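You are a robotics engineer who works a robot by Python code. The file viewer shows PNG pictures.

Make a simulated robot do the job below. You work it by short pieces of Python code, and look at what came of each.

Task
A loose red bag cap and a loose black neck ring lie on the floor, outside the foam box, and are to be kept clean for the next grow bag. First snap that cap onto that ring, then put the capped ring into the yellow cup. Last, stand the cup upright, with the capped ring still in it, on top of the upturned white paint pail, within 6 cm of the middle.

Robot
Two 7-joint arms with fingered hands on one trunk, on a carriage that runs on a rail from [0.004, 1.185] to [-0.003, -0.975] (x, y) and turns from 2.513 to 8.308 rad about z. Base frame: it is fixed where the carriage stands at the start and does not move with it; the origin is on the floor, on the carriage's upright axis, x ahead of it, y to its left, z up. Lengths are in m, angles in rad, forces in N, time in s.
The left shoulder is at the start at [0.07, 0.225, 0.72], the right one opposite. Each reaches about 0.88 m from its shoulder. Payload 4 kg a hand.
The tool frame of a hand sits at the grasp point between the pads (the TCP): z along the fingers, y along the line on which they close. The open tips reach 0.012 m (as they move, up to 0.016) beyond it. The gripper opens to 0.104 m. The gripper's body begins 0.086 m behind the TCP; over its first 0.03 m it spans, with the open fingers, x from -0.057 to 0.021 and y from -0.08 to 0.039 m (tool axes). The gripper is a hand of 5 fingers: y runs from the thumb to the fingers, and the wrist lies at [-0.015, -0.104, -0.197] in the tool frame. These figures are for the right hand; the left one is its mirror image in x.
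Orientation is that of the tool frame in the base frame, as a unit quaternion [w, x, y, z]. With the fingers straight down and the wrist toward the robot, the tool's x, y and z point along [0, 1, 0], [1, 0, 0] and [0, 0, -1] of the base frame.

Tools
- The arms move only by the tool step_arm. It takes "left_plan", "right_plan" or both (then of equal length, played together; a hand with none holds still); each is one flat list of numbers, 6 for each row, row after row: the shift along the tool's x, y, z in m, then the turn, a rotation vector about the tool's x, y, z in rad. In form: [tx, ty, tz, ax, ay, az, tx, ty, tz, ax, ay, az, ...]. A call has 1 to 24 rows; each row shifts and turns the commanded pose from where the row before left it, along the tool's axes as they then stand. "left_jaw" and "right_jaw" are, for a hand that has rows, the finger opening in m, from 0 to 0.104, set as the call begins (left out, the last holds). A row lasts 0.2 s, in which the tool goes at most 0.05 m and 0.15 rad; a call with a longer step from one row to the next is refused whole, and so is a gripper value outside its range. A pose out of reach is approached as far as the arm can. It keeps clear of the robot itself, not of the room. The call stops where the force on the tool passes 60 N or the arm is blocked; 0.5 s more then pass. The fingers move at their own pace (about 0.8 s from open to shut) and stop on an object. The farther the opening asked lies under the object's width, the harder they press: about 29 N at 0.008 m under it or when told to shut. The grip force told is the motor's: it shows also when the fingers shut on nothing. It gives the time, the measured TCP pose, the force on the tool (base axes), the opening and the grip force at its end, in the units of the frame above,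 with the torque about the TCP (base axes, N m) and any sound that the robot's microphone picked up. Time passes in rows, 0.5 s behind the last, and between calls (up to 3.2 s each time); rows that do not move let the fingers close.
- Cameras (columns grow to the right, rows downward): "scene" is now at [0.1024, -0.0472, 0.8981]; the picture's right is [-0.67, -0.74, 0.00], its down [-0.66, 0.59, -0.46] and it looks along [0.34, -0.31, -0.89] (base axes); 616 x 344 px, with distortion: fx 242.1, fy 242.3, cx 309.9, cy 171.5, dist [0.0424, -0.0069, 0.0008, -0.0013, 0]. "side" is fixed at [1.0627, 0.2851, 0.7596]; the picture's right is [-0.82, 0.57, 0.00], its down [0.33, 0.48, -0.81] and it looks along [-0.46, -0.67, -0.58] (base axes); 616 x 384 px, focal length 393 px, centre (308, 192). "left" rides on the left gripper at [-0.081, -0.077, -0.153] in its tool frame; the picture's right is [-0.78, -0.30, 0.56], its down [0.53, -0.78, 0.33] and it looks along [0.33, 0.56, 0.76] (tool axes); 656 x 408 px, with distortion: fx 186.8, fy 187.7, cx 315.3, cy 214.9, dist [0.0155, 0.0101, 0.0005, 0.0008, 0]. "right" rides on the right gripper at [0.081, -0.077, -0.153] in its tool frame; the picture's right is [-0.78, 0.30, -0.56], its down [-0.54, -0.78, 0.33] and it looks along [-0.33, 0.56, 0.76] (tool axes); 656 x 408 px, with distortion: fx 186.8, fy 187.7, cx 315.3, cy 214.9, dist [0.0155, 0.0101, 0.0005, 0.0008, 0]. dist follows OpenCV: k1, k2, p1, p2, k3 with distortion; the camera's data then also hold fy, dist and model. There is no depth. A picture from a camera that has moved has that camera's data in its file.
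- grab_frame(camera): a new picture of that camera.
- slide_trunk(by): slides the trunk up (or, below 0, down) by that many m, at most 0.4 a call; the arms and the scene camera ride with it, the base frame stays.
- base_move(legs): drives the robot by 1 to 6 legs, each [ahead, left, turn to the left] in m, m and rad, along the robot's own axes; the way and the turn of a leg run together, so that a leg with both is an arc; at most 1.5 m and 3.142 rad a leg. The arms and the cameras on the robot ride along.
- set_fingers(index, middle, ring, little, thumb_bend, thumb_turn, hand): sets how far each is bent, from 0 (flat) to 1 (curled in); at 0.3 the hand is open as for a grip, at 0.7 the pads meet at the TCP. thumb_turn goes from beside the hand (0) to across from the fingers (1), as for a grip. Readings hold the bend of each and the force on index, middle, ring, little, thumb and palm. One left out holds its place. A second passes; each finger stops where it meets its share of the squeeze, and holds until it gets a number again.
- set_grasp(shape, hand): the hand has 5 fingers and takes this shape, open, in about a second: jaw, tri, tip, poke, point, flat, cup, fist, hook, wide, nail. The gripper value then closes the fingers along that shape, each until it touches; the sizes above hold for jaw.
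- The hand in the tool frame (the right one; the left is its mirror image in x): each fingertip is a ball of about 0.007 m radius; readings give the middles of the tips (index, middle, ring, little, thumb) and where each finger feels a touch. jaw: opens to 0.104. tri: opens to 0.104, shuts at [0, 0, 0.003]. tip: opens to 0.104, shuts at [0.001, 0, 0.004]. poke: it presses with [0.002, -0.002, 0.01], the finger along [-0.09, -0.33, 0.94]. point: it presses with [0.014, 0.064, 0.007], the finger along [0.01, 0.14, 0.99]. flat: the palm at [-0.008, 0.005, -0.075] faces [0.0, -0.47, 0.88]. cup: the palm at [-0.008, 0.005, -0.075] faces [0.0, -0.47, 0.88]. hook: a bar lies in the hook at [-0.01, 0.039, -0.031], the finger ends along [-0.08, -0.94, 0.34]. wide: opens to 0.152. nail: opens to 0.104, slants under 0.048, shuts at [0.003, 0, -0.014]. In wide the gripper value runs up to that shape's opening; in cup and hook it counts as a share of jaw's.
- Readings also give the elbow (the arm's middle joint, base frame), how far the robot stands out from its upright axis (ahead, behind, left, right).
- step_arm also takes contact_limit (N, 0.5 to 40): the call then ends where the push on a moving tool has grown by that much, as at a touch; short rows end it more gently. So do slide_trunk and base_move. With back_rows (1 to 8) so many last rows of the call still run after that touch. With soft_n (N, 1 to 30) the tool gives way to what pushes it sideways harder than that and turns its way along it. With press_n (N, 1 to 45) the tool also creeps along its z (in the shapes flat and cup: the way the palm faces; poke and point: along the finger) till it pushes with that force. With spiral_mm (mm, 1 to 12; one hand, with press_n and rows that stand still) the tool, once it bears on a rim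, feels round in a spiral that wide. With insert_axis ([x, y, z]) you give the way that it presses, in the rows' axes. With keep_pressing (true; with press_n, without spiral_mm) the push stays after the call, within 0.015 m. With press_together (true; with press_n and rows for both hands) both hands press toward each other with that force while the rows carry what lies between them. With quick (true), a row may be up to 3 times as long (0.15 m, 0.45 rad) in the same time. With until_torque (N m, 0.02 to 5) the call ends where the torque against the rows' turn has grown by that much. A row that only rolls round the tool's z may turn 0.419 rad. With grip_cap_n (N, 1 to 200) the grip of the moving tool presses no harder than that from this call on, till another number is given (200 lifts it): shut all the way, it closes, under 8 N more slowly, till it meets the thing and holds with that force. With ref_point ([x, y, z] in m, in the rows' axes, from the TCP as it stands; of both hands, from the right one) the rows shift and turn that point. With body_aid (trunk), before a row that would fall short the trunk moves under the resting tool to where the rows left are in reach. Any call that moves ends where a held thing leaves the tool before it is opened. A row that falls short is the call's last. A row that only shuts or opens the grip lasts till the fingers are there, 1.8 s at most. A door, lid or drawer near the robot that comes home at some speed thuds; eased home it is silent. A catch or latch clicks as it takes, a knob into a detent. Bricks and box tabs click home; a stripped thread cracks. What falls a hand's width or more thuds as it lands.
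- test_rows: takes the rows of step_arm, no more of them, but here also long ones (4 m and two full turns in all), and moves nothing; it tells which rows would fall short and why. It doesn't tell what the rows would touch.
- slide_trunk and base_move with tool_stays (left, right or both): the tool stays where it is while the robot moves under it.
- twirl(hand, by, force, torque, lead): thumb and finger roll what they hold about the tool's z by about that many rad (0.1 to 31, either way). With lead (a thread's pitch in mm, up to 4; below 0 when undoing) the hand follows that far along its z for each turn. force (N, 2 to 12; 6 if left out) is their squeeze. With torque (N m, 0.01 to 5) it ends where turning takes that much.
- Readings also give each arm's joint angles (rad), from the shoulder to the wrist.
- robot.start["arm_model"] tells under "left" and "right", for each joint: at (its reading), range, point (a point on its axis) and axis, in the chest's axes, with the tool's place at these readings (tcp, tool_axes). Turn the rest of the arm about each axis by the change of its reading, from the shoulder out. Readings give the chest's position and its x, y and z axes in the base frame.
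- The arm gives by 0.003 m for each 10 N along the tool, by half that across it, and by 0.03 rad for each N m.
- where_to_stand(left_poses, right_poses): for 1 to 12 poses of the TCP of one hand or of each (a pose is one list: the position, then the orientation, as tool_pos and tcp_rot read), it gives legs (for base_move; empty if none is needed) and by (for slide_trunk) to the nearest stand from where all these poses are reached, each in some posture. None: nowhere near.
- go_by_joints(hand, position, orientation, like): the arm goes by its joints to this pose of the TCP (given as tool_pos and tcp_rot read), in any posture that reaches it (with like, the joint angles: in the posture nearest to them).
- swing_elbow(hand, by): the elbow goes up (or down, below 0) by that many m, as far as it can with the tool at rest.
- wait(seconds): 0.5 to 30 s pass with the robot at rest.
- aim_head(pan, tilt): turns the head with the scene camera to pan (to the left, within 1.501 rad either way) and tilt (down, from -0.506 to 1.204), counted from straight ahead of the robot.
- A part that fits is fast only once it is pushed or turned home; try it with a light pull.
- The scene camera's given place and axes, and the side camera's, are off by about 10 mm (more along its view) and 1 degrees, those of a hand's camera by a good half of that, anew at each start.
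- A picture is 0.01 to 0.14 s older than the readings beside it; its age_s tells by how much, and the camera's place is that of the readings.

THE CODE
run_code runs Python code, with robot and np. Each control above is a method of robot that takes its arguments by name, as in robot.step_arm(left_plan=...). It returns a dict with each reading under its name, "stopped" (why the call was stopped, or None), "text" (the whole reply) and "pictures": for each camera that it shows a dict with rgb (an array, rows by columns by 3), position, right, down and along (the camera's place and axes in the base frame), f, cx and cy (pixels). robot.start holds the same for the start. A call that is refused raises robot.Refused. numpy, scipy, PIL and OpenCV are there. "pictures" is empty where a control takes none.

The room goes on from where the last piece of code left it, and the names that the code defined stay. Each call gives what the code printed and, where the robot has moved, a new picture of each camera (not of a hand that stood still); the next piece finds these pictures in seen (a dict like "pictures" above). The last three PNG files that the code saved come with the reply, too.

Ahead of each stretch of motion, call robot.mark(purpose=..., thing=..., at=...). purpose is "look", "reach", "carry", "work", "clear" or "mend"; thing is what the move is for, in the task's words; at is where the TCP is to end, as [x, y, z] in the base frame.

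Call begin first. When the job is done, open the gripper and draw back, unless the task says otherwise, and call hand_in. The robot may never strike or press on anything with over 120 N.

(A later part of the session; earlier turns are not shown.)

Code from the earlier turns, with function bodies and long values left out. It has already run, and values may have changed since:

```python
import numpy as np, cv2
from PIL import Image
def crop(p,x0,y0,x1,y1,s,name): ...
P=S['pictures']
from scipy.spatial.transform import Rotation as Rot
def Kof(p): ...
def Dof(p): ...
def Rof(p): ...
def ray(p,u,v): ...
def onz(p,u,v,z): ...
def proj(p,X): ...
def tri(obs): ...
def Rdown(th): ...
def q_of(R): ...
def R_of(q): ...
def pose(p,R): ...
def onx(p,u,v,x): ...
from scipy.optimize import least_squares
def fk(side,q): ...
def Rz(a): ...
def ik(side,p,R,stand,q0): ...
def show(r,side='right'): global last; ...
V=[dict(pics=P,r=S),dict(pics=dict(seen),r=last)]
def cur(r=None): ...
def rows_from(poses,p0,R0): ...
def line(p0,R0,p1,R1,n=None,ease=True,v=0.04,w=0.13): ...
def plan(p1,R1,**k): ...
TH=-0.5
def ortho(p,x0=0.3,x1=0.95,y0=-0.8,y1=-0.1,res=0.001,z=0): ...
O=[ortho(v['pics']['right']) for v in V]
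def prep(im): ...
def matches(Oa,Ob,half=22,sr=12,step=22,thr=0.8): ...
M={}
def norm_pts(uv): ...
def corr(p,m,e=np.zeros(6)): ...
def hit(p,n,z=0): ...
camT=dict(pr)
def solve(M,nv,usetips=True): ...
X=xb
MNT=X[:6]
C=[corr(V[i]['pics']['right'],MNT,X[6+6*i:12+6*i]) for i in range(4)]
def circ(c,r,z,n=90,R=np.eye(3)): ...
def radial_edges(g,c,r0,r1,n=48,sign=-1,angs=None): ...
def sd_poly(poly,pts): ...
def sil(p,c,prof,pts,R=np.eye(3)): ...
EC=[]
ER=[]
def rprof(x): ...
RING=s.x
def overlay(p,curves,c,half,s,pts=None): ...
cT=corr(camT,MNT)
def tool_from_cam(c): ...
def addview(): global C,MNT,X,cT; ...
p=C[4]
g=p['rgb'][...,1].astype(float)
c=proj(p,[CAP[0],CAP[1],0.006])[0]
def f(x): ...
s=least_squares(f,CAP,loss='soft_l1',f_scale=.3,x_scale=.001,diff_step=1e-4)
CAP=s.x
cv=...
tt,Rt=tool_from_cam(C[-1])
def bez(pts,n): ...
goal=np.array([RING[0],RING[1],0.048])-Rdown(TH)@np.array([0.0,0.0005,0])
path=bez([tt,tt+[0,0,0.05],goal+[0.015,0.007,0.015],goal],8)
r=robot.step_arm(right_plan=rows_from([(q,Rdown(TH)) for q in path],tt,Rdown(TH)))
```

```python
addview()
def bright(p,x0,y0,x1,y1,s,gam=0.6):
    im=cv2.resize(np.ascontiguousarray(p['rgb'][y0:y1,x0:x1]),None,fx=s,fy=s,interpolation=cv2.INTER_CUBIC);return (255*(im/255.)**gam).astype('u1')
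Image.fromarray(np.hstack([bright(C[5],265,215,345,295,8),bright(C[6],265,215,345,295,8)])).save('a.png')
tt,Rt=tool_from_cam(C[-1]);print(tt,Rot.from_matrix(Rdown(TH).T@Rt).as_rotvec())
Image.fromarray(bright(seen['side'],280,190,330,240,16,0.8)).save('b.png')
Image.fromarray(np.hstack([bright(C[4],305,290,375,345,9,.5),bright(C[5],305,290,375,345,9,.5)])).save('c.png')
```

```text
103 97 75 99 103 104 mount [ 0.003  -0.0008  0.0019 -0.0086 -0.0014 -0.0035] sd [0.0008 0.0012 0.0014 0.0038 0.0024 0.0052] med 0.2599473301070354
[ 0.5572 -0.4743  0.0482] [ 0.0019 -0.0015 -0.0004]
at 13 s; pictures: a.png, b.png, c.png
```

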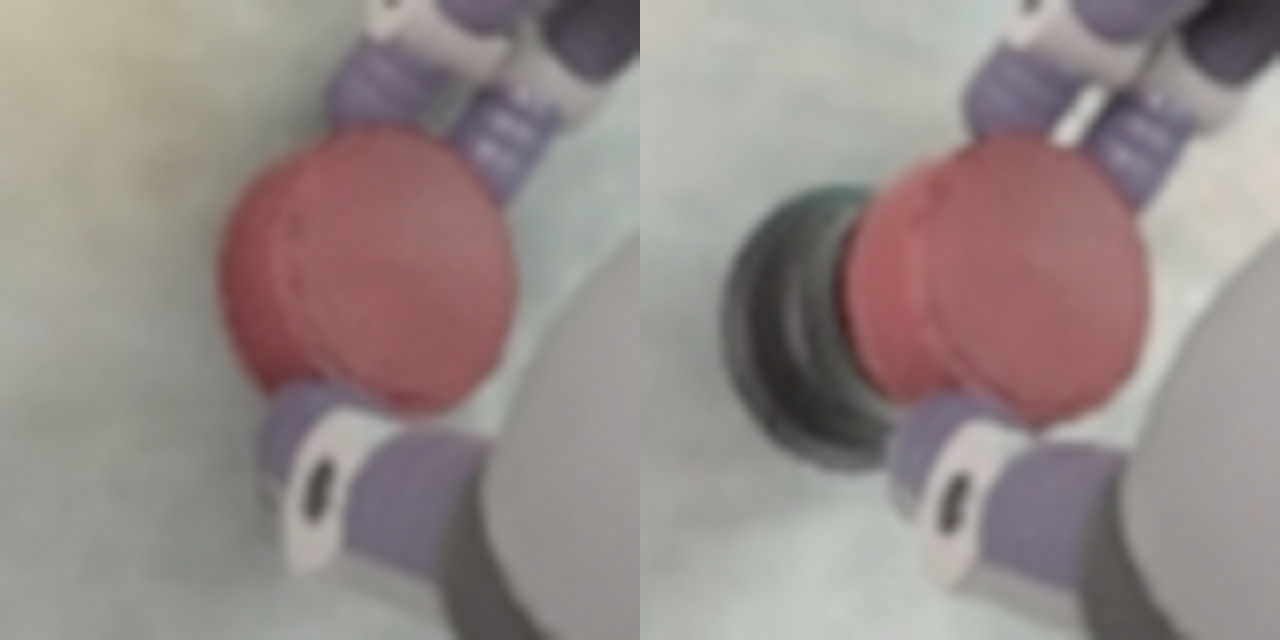

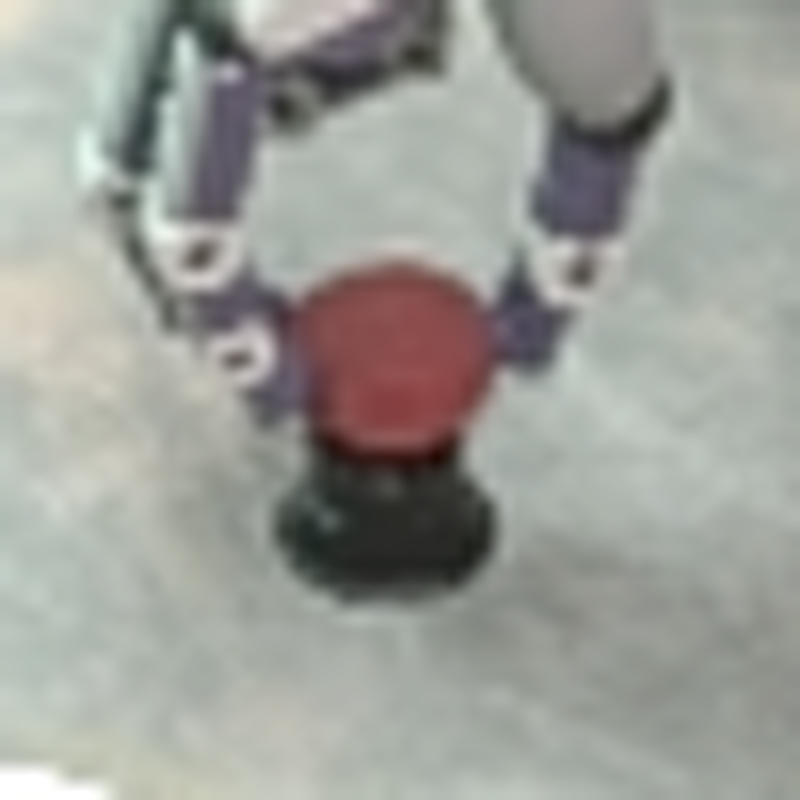

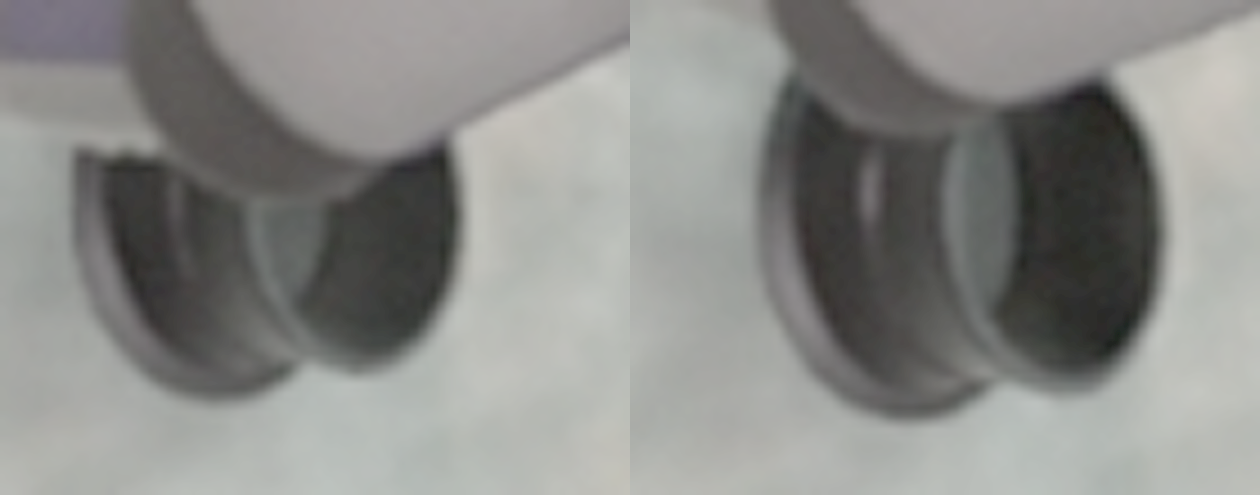

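```python
def redness(p):
    f=p['rgb'].astype(float);return f[...,0]-f[...,1]
def avg_frames(n=6):
    return np.mean([robot.grab_frame(camera='right')['pictures']['right']['rgb'].astype(float) for _ in range(n)],0)
def cap_edges(p,c,excl=(75,140)):
    angs=np.radians([a for a in range(0,360,5) if not excl[0]<a<excl[1]])
    return radial_edges(redness(p),c,14,22,sign=-1,angs=angs)
def fitcap(p,e,x0,prior_z,sz=0.0005,st=0.1):
    def f(x): return np.r_[sil(cT,x[:3],[(CAP[2],0),(CAP[2],-CAP[3]+.0008),(CAP[2]-.0008,-CAP[3])],e,R=Rot.from_rotvec([x[3],x[4],0]).as_matrix())/.2,(x[2]-prior_z)/sz,x[3]/st,x[4]/st]
    s=least_squares(f,x0,loss='soft_l1',x_scale=[.001]*3+[.05]*2);J=s.jac
    print('cap bottom centre in tool, tilt',s.x,'sd',np.sqrt(np.diag(np.linalg.inv(J.T@J))),np.std(s.fun));return s.x
e5=cap_edges(C[5],[310.5,248.5]);e6=cap_edges(C[6],[309.5,249.5])
x5=fitcap(C[5],e5,[1e-4,1e-4,0.0123,0.001,0.001],0.0123);x6=fitcap(C[6],e6,[1e-4,1e-4,0.0123,0.001,0.001],0.0123,sz=0.001)
# ring
def ring_edges(p,angs,lo=.6,hi=1.5):
    g=p['rgb'][...,1].astype(float);c=proj(p,[RING[0],RING[1],0.011])[0];rad=np.linalg.norm(proj(p,circ(RING[:2],0.02,0.011))-c,axis=1).mean()
    return radial_edges(g,c,rad*lo,rad*hi,sign=1,angs=np.radians(angs))
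ER=ER[:4]+[ring_edges(C[4],np.arange(0,180,6)),ring_edges(C[5],np.arange(-25,205,6))]
c6=proj(C[6],[RING[0],RING[1],0])[0];ER.append(radial_edges(C[6]['rgb'][...,1].astype(float),c6,11,22,sign=1,angs=np.radians(np.arange(85,280,6))))
def f(x): return np.r_[np.concatenate([sil(p,x[:2],rprof(x),e) for p,e in zip(C,ER)]),(x[5]-.003)/.003,(x[6]-.014)/.003]
s=least_squares(f,RING,loss='soft_l1',f_scale=.3,x_scale=.001);print('ring',s.x,np.std(s.fun));RING=s.x
s=least_squares(lambda x:sil(C[6],x,rprof(RING),ER[6]),RING[:2],loss='soft_l1',f_scale=.3,x_scale=.001);print('ring, last view',s.x,np.std(s.fun))
print('ring top in tool',Rt.T@(np.r_[s.x,RING[4]]-tt),Rt.T@(np.r_[RING[:2],RING[4]]-tt))
def capcurves(x):
    R=Rot.from_rotvec([x[3],x[4],0]).as_matrix();return [circ(x[:3],CAP[2],0,40,R),circ(x[:3],CAP[2]-.0008,-CAP[3],40,R)]
def withimg(c,p): q=dict(c);q['rgb']=p['rgb'];return q
rc=[circ(RING[:2],r_,z,40) for r_,z in [rprof(RING)[0],rprof(RING)[3]]]
Image.fromarray(np.vstack([np.hstack([overlay(withimg(cT,C[5]),capcurves(x5),[305,252],35,9,e5),overlay(withimg(cT,C[6]),capcurves(x6)+[(c-tt)@Rt for c in rc],[305,252],35,9,np.vstack([e6,ER[6]]))]),np.hstack([overlay(C[4],rc,[335,315],35,9,ER[4]),overlay(C[5],rc,[340,315],35,9,ER[5])])])).save('a.png')
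```

```text
cap bottom centre in tool, tilt [-0.0027  0.0038  0.0149 -0.1086 -0.0627] sd [0.0003 0.0003 0.0004 0.0208 0.0197] 1.4560847178453826
cap bottom centre in tool, tilt [-0.0019  0.0018  0.014  -0.1306 -0.1148] sd [0.0002 0.0003 0.0004 0.0321 0.024 ] 2.1948527462796537
ring [ 0.5585 -0.475   0.0207  0.0153  0.0241  0.0023  0.0139] 0.708040974757152
ring, last view [ 0.5586 -0.4748] 0.09956016494690056
ring top in tool [0.0003 0.0015 0.024 ] [0.0001 0.0015 0.024 ]
at 13 s; pictures: a.png
```

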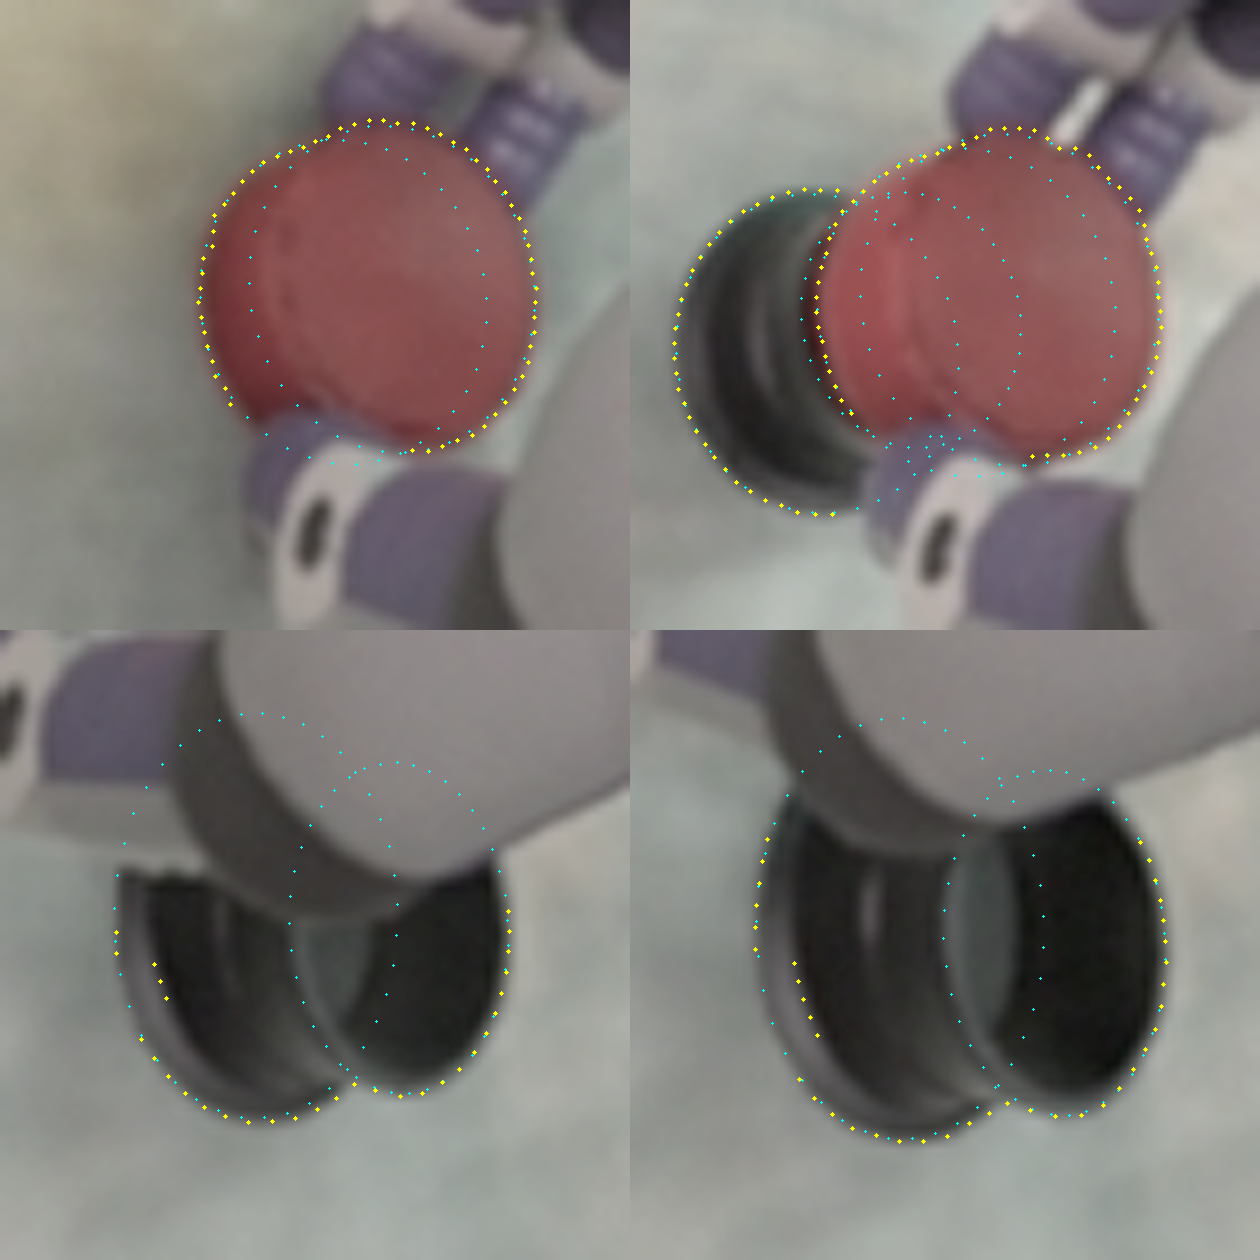

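```python
def cprof(r,h,sg=1): return [(r,0),(r,sg*(h-.001)),(r-.001,sg*h)]
e3=radial_edges(redness(C[3]),proj(C[3],[CAP[0],CAP[1],.007])[0],11,20,n=72);e4=radial_edges(redness(C[4]),proj(C[4],[CAP[0],CAP[1],.007])[0],14,22,n=72)
for p,e in [(C[3],e3),(C[4],e4),(C[5],e5),(C[3],EC[3]),(C[4],EC[4])]:
    s=least_squares(lambda x:sil(p,x[:2],cprof(x[2],x[3]),e),CAP,x_scale=.001);print(s.x,np.std(s.fun))
    if p is C[5]: k=s.x
t5,R5=tool_from_cam(C[5]);b5=R5.T@(np.r_[k[:2],0]-t5);print('cap in tool at grip',b5)
for sz in (0.0003,0.001):
  for st in (0.001,0.1):
    def f(x): return np.r_[sil(cT,x[:3],cprof(k[2],k[3],-1),e6,R=Rot.from_rotvec([x[3],x[4],0]).as_matrix())/.25,(x[2]-b5[2])/sz,x[3]/st,x[4]/st]
    s=least_squares(f,np.r_[b5,.001,.001],x_scale=[.001]*3+[.05]*2);print(sz,st,s.x,np.std(s.fun)*.25)
    if st==.001 and sz==.001: x6=s.x
def capc(x): 
    R=Rot.from_rotvec([x[3],x[4],0]).as_matrix();return [circ(x[:3],k[2],0,40,R),circ(x[:3],k[2]-.001,-k[3],40,R)]
Image.fromarray(np.hstack([overlay(withimg(cT,C[5]),capc(np.r_[b5,0,0]),[310,250],25,13),overlay(withimg(cT,C[6]),capc(x6),[310,250],25,13)])).save('a.png')
```

```text
[ 0.6181 -0.4476  0.0178  0.0157] 0.1818952523831183
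[ 0.618  -0.4471  0.0175  0.0169] 0.5248227259705023
[ 0.6205 -0.448   0.018   0.0154] 0.2003015953371893
[ 0.6182 -0.4483  0.0187  0.0136] 0.0993506677635834
[ 0.6182 -0.4484  0.0186  0.0141] 0.16870239729068423
cap in tool at grip [-0.0004  0.0014  0.0125]
0.0003 0.001 [ 0.0004 -0.0004  0.0121 -0.0003 -0.0001] 0.31624915838621814
0.0003 0.1 [ 0.0001  0.0002  0.0125 -0.0595 -0.0305] 0.2870110643758583
0.001 0.001 [ 0.0005 -0.0005  0.0118 -0.0003 -0.    ] 0.31333125423404834
0.001 0.1 [ 0.0001  0.0002  0.0126 -0.0596 -0.0305] 0.28703327619560126
at 13 s; pictures: a.png
```

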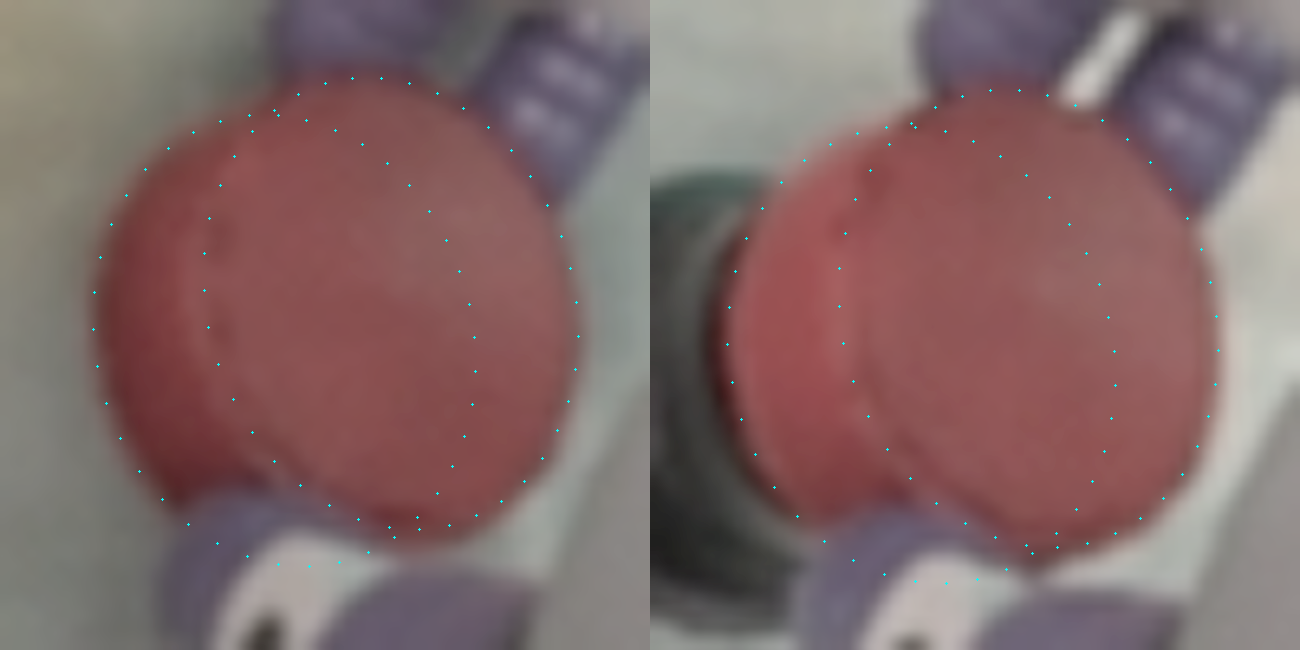

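```python
r=robot.step_arm(right_plan=[0,0.0008,0.003,0,0,0, 0,0.0005,0.003,0,0,0, 0,0,0.002,0,0,0],right_jaw=0.02,grip_cap_n=24);show(r)
```

```text
stopped: None
right_tool_pos [0.5568, -0.4741, 0.0388]
right_tcp_rot [-0.001, 0.86, 0.511, 0.0]
right_contact_force [-0.2, 0.3, 0.3]
right_ft_torque [-0.01, 0.01, -0.03]
right_gripper_width 0.0302
right_grasp_force 16.6
right_finger forces [7.8, 7.0, 0.0, 0.0, 15.3, 0.0]
right_fingertips [[0.0077, 0.0231, 0.0044], [-0.0101, 0.0222, 0.004], [-0.0251, -0.0037, -0.0661], [-0.0367, -0.0054, -0.0702], [0.0, -0.0217, 0.0022]]
right_elbow [0.2261, -0.6497, 0.3049]
right_joint angles [-0.25, 0.494, -0.108, 1.731, -0.194, -1.265, 1.421]
[-0.0017, -0.341, 0.599] [-0.0012, -0.3401, 0.5989]
>> right joints allow a turn about the tool's z of: [2.967, -1.396]
at 14 s; pictures: scene, right, side
```

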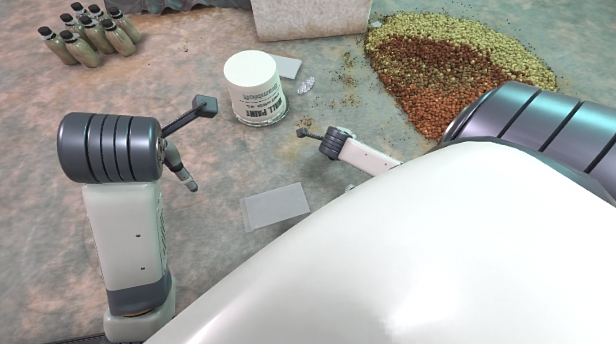

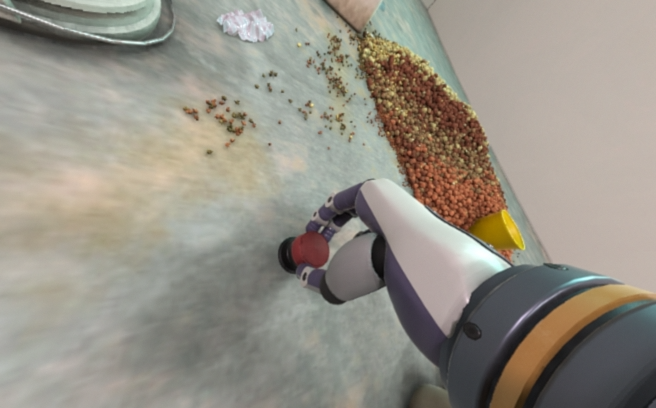

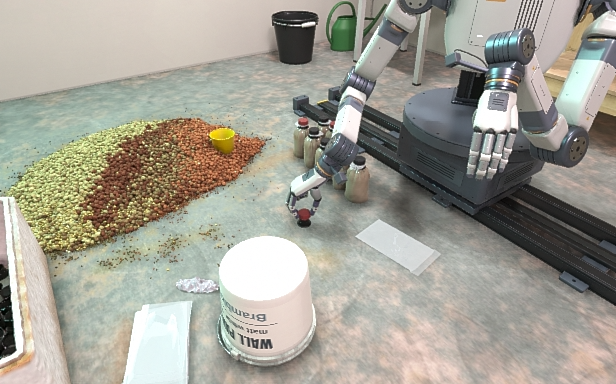

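```python
addview();KC=k.copy()
def check():
    p=C[-1];tt,Rt=tool_from_cam(p);print('tcp',tt)
    e=cap_edges(p,[309.5,249.5])
    for st in (0.001,0.1):
        def f(x): return np.r_[sil(cT,x[:3],cprof(KC[2],KC[3],-1),e,R=Rot.from_rotvec([x[3],x[4],0]).as_matrix())/.25,(x[2]-b5[2])/.001,x[3]/st,x[4]/st]
        s=least_squares(f,np.r_[b5,.001,.001],x_scale=[.001]*3+[.05]*2);print('cap in tool',s.x,np.std(s.fun)*.25);xc=s.x
    c=proj(p,[RING[0],RING[1],0])[0];er=radial_edges(p['rgb'][...,1].astype(float),c,12,23,sign=1,angs=np.radians(np.arange(105,270,6)))
    s=least_squares(lambda x:sil(p,x,rprof(RING),er),RING[:2],loss='soft_l1',f_scale=.3,x_scale=.001);print('ring',s.x,np.std(s.fun),'top in tool',Rt.T@(np.r_[s.x,RING[4]]-tt))
    rc=[circ(s.x,r_,z,40) for r_,z in [rprof(RING)[0],rprof(RING)[3]]]
    Image.fromarray(np.hstack([overlay(withimg(cT,p),capc(xc)+[(c-tt)@Rt for c in rc],[305,252],35,9,np.vstack([e,er])),bright(p,270,217,340,287,9)])).save('a.png')
    Image.fromarray(bright(seen['side'],280,190,330,240,16,0.8)).save('b.png')
check()
```

```text
97 93 70 94 100 102 179 mount [ 0.003  -0.0003  0.0045 -0.0086 -0.0014 -0.0045] sd [0.0008 0.0012 0.0023 0.0039 0.0024 0.0054] med 0.2547658686111731
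tcp [ 0.5582 -0.4742  0.04  ]
cap in tool [-0.0011  0.0012  0.0143 -0.0002  0.0001] 0.2953919707359838
cap in tool [-0.0013  0.0017  0.0147 -0.0375 -0.0068] 0.2813257605330793
ring [ 0.5591 -0.4752] 0.08702674584665208 top in tool [-0.0004  0.0013  0.0159]
at 14 s; pictures: a.png, b.png
```

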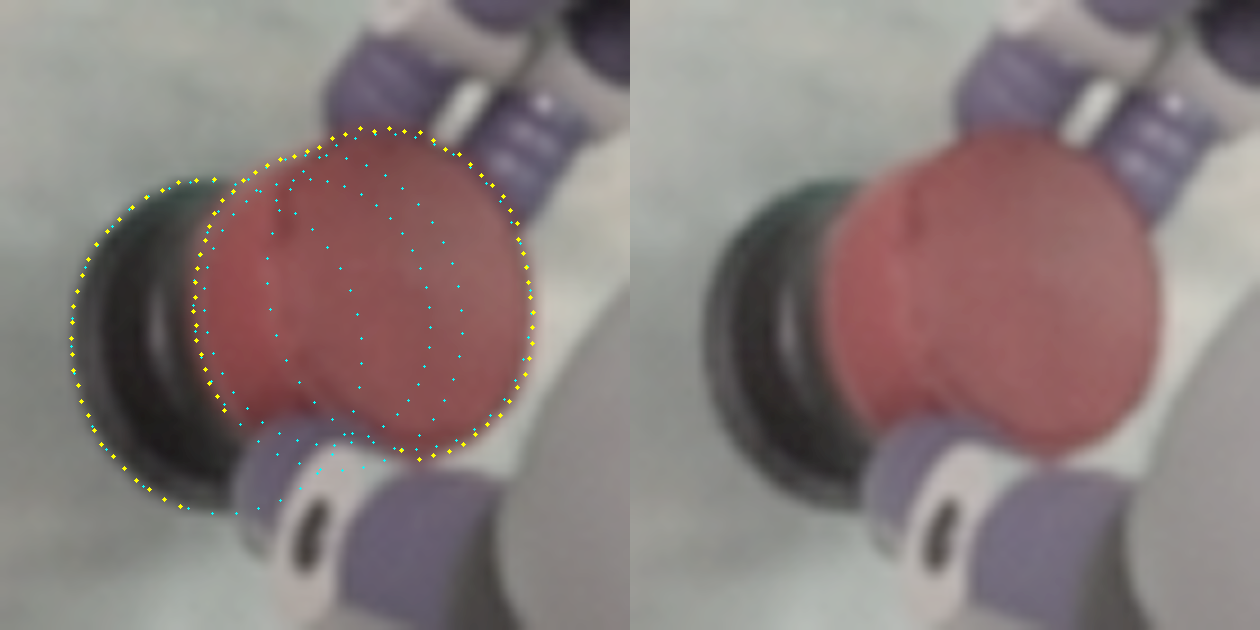

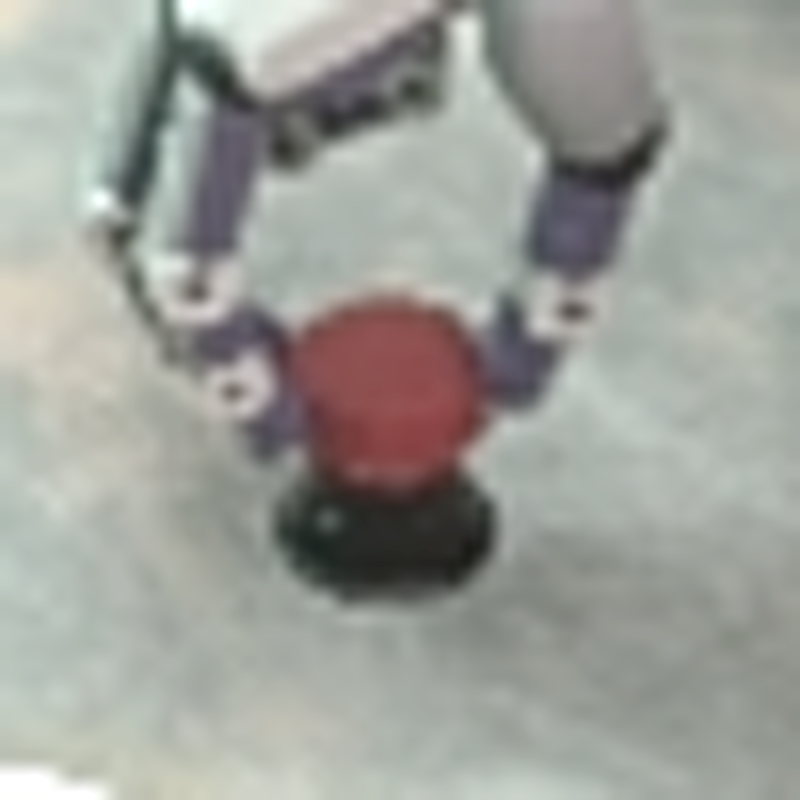

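```python
r=robot.step_arm(right_plan=[0.0003,0,0.002,0,0,0]+[0,0,0.002,0,0,0]*8,contact_limit=5.0);show(r)
```

```text
stopped: stopped in row 5 (right hand): the force on the tool changed by as much as was asked; the commanded pose now lies on the row's line, as far along as the tool got
right_tool_pos [0.5579, -0.4741, 0.0365]
right_tcp_rot [-0.001, 0.86, 0.511, 0.001]
right_contact_force [-0.3, 0.0, 1.8]
right_ft_torque [0.01, 0.0, 0.0]
right_gripper_width 0.0286
right_grasp_force 22.9
right_finger forces [10.4, 8.8, 0.0, 0.1, 20.8, 0.1]
right_fingertips [[0.0094, 0.0225, 0.0036], [-0.009, 0.0218, 0.0038], [-0.0251, -0.0037, -0.0661], [-0.0367, -0.0054, -0.0702], [0.0004, -0.0206, 0.0024]]
right_elbow [0.228, -0.6486, 0.3055]
right_joint angles [-0.244, 0.489, -0.108, 1.717, -0.197, -1.257, 1.421]
[-0.0017, -0.341, 0.599] [-0.0013, -0.3401, 0.5989]
>> right joints allow a turn about the tool's z of: [2.967, -1.396]
>> stopped in row 5 (right hand): the force on the tool changed by as much as was asked; the commanded pose now lies on the row's line, as far along as the tool got
at 16 s; pictures: scene, right, side
```

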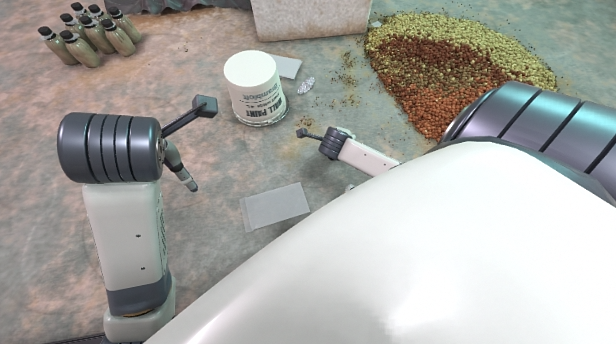

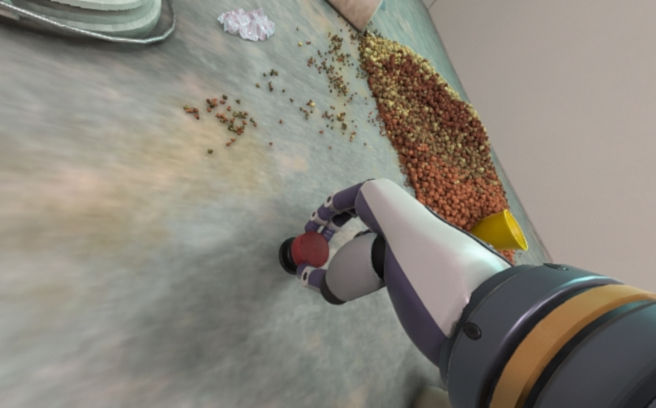

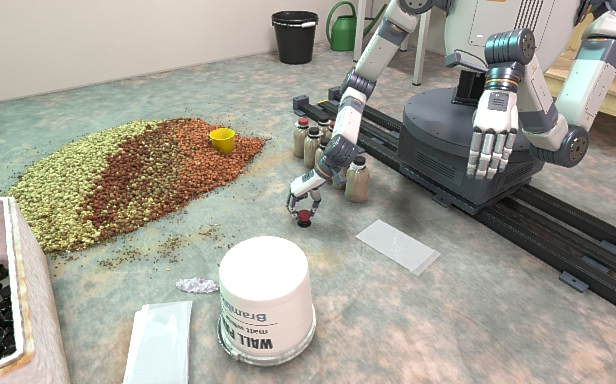

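```python
addview();check()
Image.fromarray(np.hstack([bright(C[-2],270,217,340,287,9),bright(C[-1],270,217,340,287,9)])).save('c.png')
```

```text
94 87 67 81 93 93 160 163 mount [ 0.0019  0.0015  0.0175 -0.0091 -0.0008 -0.0052] sd [0.0013 0.0015 0.0043 0.005  0.003  0.0068] med 0.23653785022278995
tcp [ 0.5611 -0.4723  0.0367]
cap in tool [-0.005   0.0064  0.0245 -0.0001  0.0002] 0.4694065321214272
cap in tool [-0.0048  0.0064  0.0243  0.002   0.0247] 0.4642760541346925
ring [ 0.5618 -0.4748] 0.39172159460903055 top in tool [-0.0019  0.0018  0.0125]
at 16 s; pictures: a.png, b.png, c.png
```

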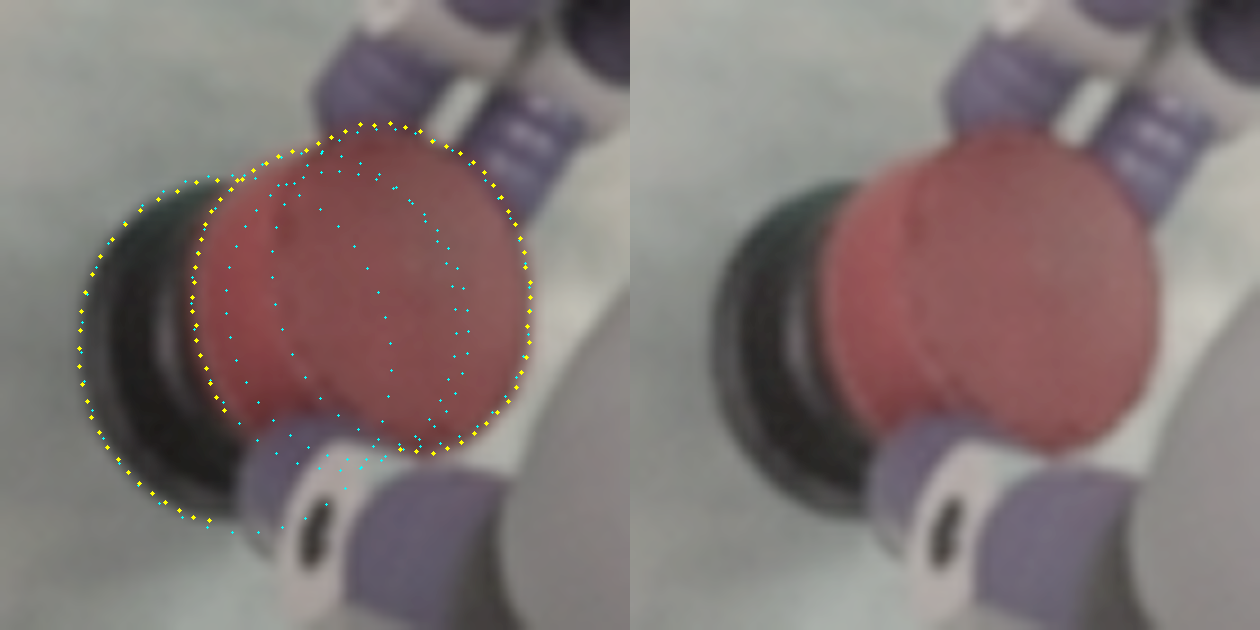

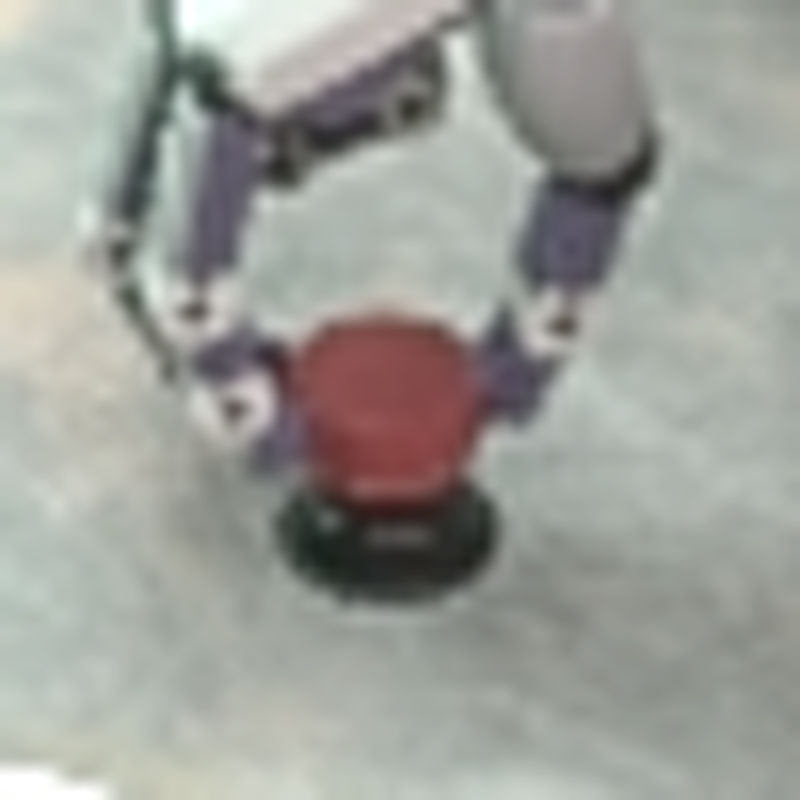

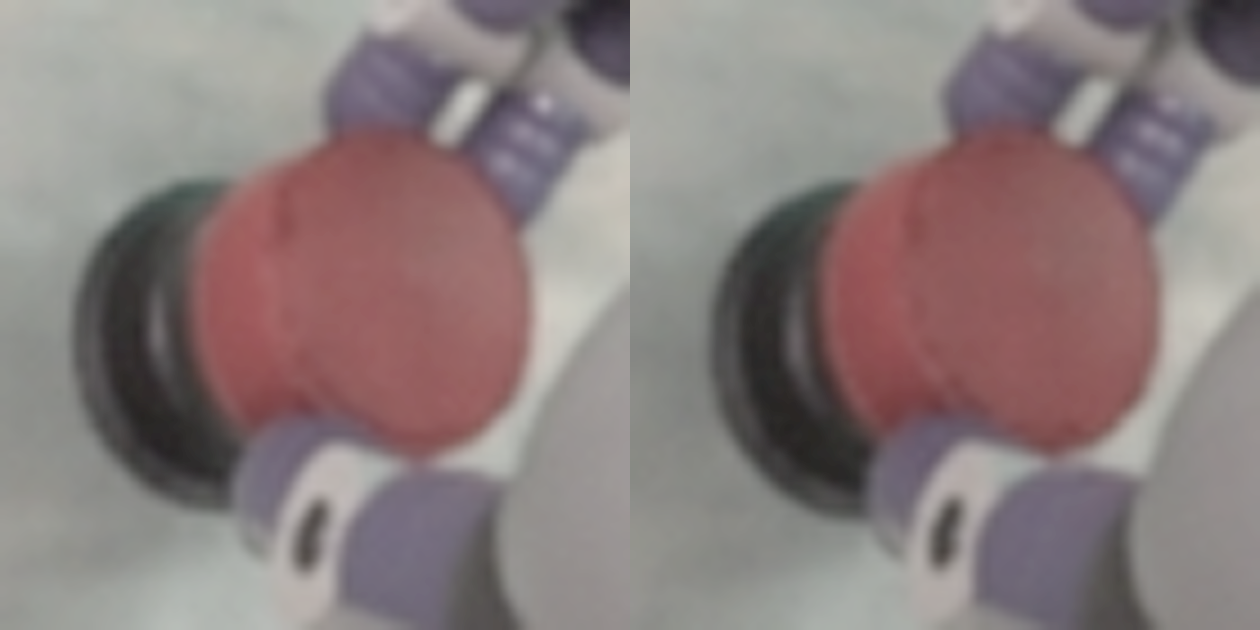

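```python
MNT=np.array([0.003,-0.0008,0.0019,-0.0086,-0.0014,-0.003]);cT=corr(camT,MNT)
def cam_at(t,R,rgb=None):
    q=dict(cT);q['position']=t+R@cT['position'];q['right'],q['down'],q['along']=(R@Rof(cT)).T;q['rgb']=rgb;return q
def offs(v,zoff=0.001):
    t,R=cur(v['r']);t=t+[0,0,zoff];p=cam_at(t,R,v['pics']['right']['rgb'])
    e=cap_edges(p,[309.5,249.5])
    def f(x): return np.r_[sil(cT,x[:3],cprof(KC[2],KC[3],-1),e,R=Rot.from_rotvec([x[3],x[4],0]).as_matrix())/.25,(x[2]-.0122)/.0005,x[3]/.03,x[4]/.03]
    s=least_squares(f,np.r_[b5,.001,.001],x_scale=[.001]*3+[.05]*2);xc=s.x
    c=proj(p,[RING[0],RING[1],0])[0];er=radial_edges(p['rgb'][...,1].astype(float),c,12,23,sign=1,angs=np.radians(np.arange(110,265,6)))
    s2=least_squares(lambda x:sil(p,x,rprof(RING),er),RING[:2],loss='soft_l1',f_scale=.3,x_scale=.001)
    print('z',t[2],'cap',xc,'ring',s2.x,'top in tool',R.T@(np.r_[s2.x,RING[4]]-t),np.std(s2.fun))
for v in V[6:]: offs(v)
```

```text
z 0.0475 cap [ 0.0003 -0.      0.0123 -0.0443 -0.0183] ring [ 0.5578 -0.4737] top in tool [0.0006 0.0013 0.0234] 0.07737247169700986
z 0.0398 cap [-0.0001  0.0006  0.0126 -0.0318 -0.0033] ring [ 0.5578 -0.4743] top in tool [0.0003 0.001  0.0157] 0.08610845845424363
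z 0.0375 cap [ 0.0003  0.0007  0.0125 -0.029   0.0032] ring [ 0.5579 -0.4742] top in tool [-0.0001  0.0001  0.0134] 0.09461958135429792
at 16 s; pictures: none, as the robot has not moved
```

```python
robot.mark(purpose='work',thing='red bag cap onto black neck ring',at=[0.558,-0.474,0.025])
r=robot.step_arm(right_plan=[-0.0003,-0.0005,0,0,0,0]+[0]*6*6,press_n=15);show(r)
```

```text
stopped: None
right_tool_pos [0.5585, -0.4737, 0.0332]
right_tcp_rot [-0.002, 0.86, 0.51, 0.001]
right_contact_force [-1.6, 0.9, 14.7]
right_ft_torque [0.11, 0.16, 0.04]
right_gripper_width 0.0292
right_grasp_force 23.5
right_finger forces [11.9, 11.9, 0.1, 0.0, 26.2, 0.1]
right_fingertips [[0.0097, 0.0224, 0.0039], [-0.0088, 0.0221, 0.0033], [-0.0251, -0.0037, -0.0661], [-0.0367, -0.0054, -0.0702], [-0.0014, -0.021, 0.0021]]
right_elbow [0.2271, -0.6445, 0.3045]
right_joint angles [-0.241, 0.485, -0.108, 1.705, -0.199, -1.244, 1.421]
[-0.0017, -0.341, 0.599] [-0.0034, -0.3392, 0.5989]
>> right joints allow a turn about the tool's z of: [2.967, -1.396]
at 18 s; pictures: scene, side
```

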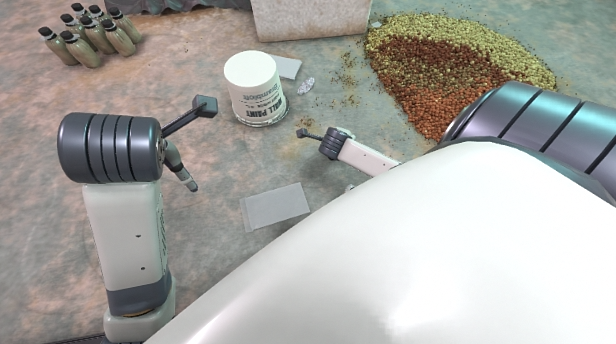

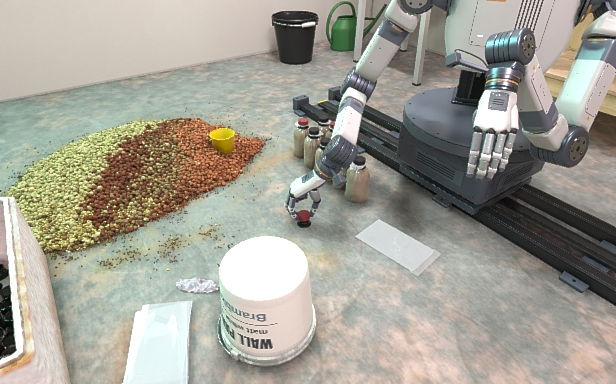

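```python
g=robot.grab_frame(camera='right')['pictures']['right']
print(last['text'])
V.append(dict(pics=dict(seen,right=g),r=last))
offs(V[-1])
Image.fromarray(np.hstack([bright(V[-2]['pics']['right'],270,217,340,287,9),bright(g,270,217,340,287,9)])).save('a.png')
Image.fromarray(np.hstack([bright(V[-2]['pics']['side'],285,195,325,235,16,0.8),bright(seen['side'],285,195,325,235,16,0.8)])).save('b.png')
Image.fromarray(np.hstack([bright(P['side'],290,110,375,180,8,0.8),bright(P['right'],215,300,385,408,5,0.8)[:540].repeat(1,0)[np.minimum(np.arange(560),539)]])).save('c.png')
```

```text
clock: 17.6
left_tool_pos: [0.3825, -0.1013, 0.3425]
left_tcp_rot: [0.001, 0.468, 0.884, 0.0]
left_contact_force: [-0.3, 0.0, -0.6]
left_mean force: [-0.08, 0.22, -0.02]
left_ft_torque: [-0.03, 0.01, 0.02]
left_gripper_width: 0.1036
left_grasp_force: 0.0
left_shape: jaw
left_bend: [0.3, 0.3, 0.3, 0.3, 0.3, 0.97]
left_finger forces: [0.0, 0.0, 0.0, 0.0, 0.0, 0.0]
left_fingertips: [[-0.0064, 0.0588, 0.0029], [0.0108, 0.0588, 0.003], [0.0282, 0.0602, 0.0], [0.043, 0.0575, -0.019], [0.0004, -0.0585, 0.0018]]
left_joint angles: [0.438, -0.108, -0.745, 2.1, -0.243, -2.007, 0.621]
left_elbow: [0.0865, -0.0689, 0.3048]
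right_tool_pos: [0.5585, -0.4737, 0.0332]
right_tcp_rot: [-0.002, 0.86, 0.51, 0.001]
right_contact_force: [-1.6, 0.9, 14.7]
right_mean force: [-1.96, -0.23, 13.47]
right_ft_torque: [0.11, 0.16, 0.04]
right_gripper_width: 0.0292
right_grasp_force: 23.5
right_shape: tri
right_bend: [0.59, 0.59, 1.0, 1.0, 0.58, 1.0]
right_finger forces: [11.9, 11.9, 0.1, 0.0, 26.2, 0.1]
right_fingertips: [[0.0097, 0.0224, 0.0039], [-0.0088, 0.0221, 0.0033], [-0.0251, -0.0037, -0.0661], [-0.0367, -0.0054, -0.0702], [-0.0014, -0.021, 0.0021]]
right_touch: [[0.0096, 0.0177, 0.0022], [-0.0054, 0.0185, 0.0027], -, -, [0.0, -0.0165, 0.0022]]
right_joint angles: [-0.241, 0.485, -0.108, 1.705, -0.199, -1.244, 1.421]
right_elbow: [0.2271, -0.6445, 0.3045]
right joints allow a turn about the tool's z of: [2.967, -1.396]
trunk travel left (down, up): [-0.095, 0.845]
robot x, y, heading: [-0.0017, -0.341, 0.599]
stands out: [1.089, 0.586, 1.512, 0.777]
chest position: [-0.0034, -0.3392, 0.5989]
chest axes: [[0.8273, 0.5617, 0.0011], [-0.5617, 0.8273, -0.0012], [-0.0016, 0.0004, 1.0]]
head pan, tilt: [-0.733, 1.093]
z 0.0342 cap [-0.0005  0.0013  0.0123 -0.037   0.0096] ring [ 0.5577 -0.4731] top in tool [ 0.0001 -0.0009  0.0101] 0.08871197244005011
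at 18 s; pictures: a.png, b.png, c.png
```

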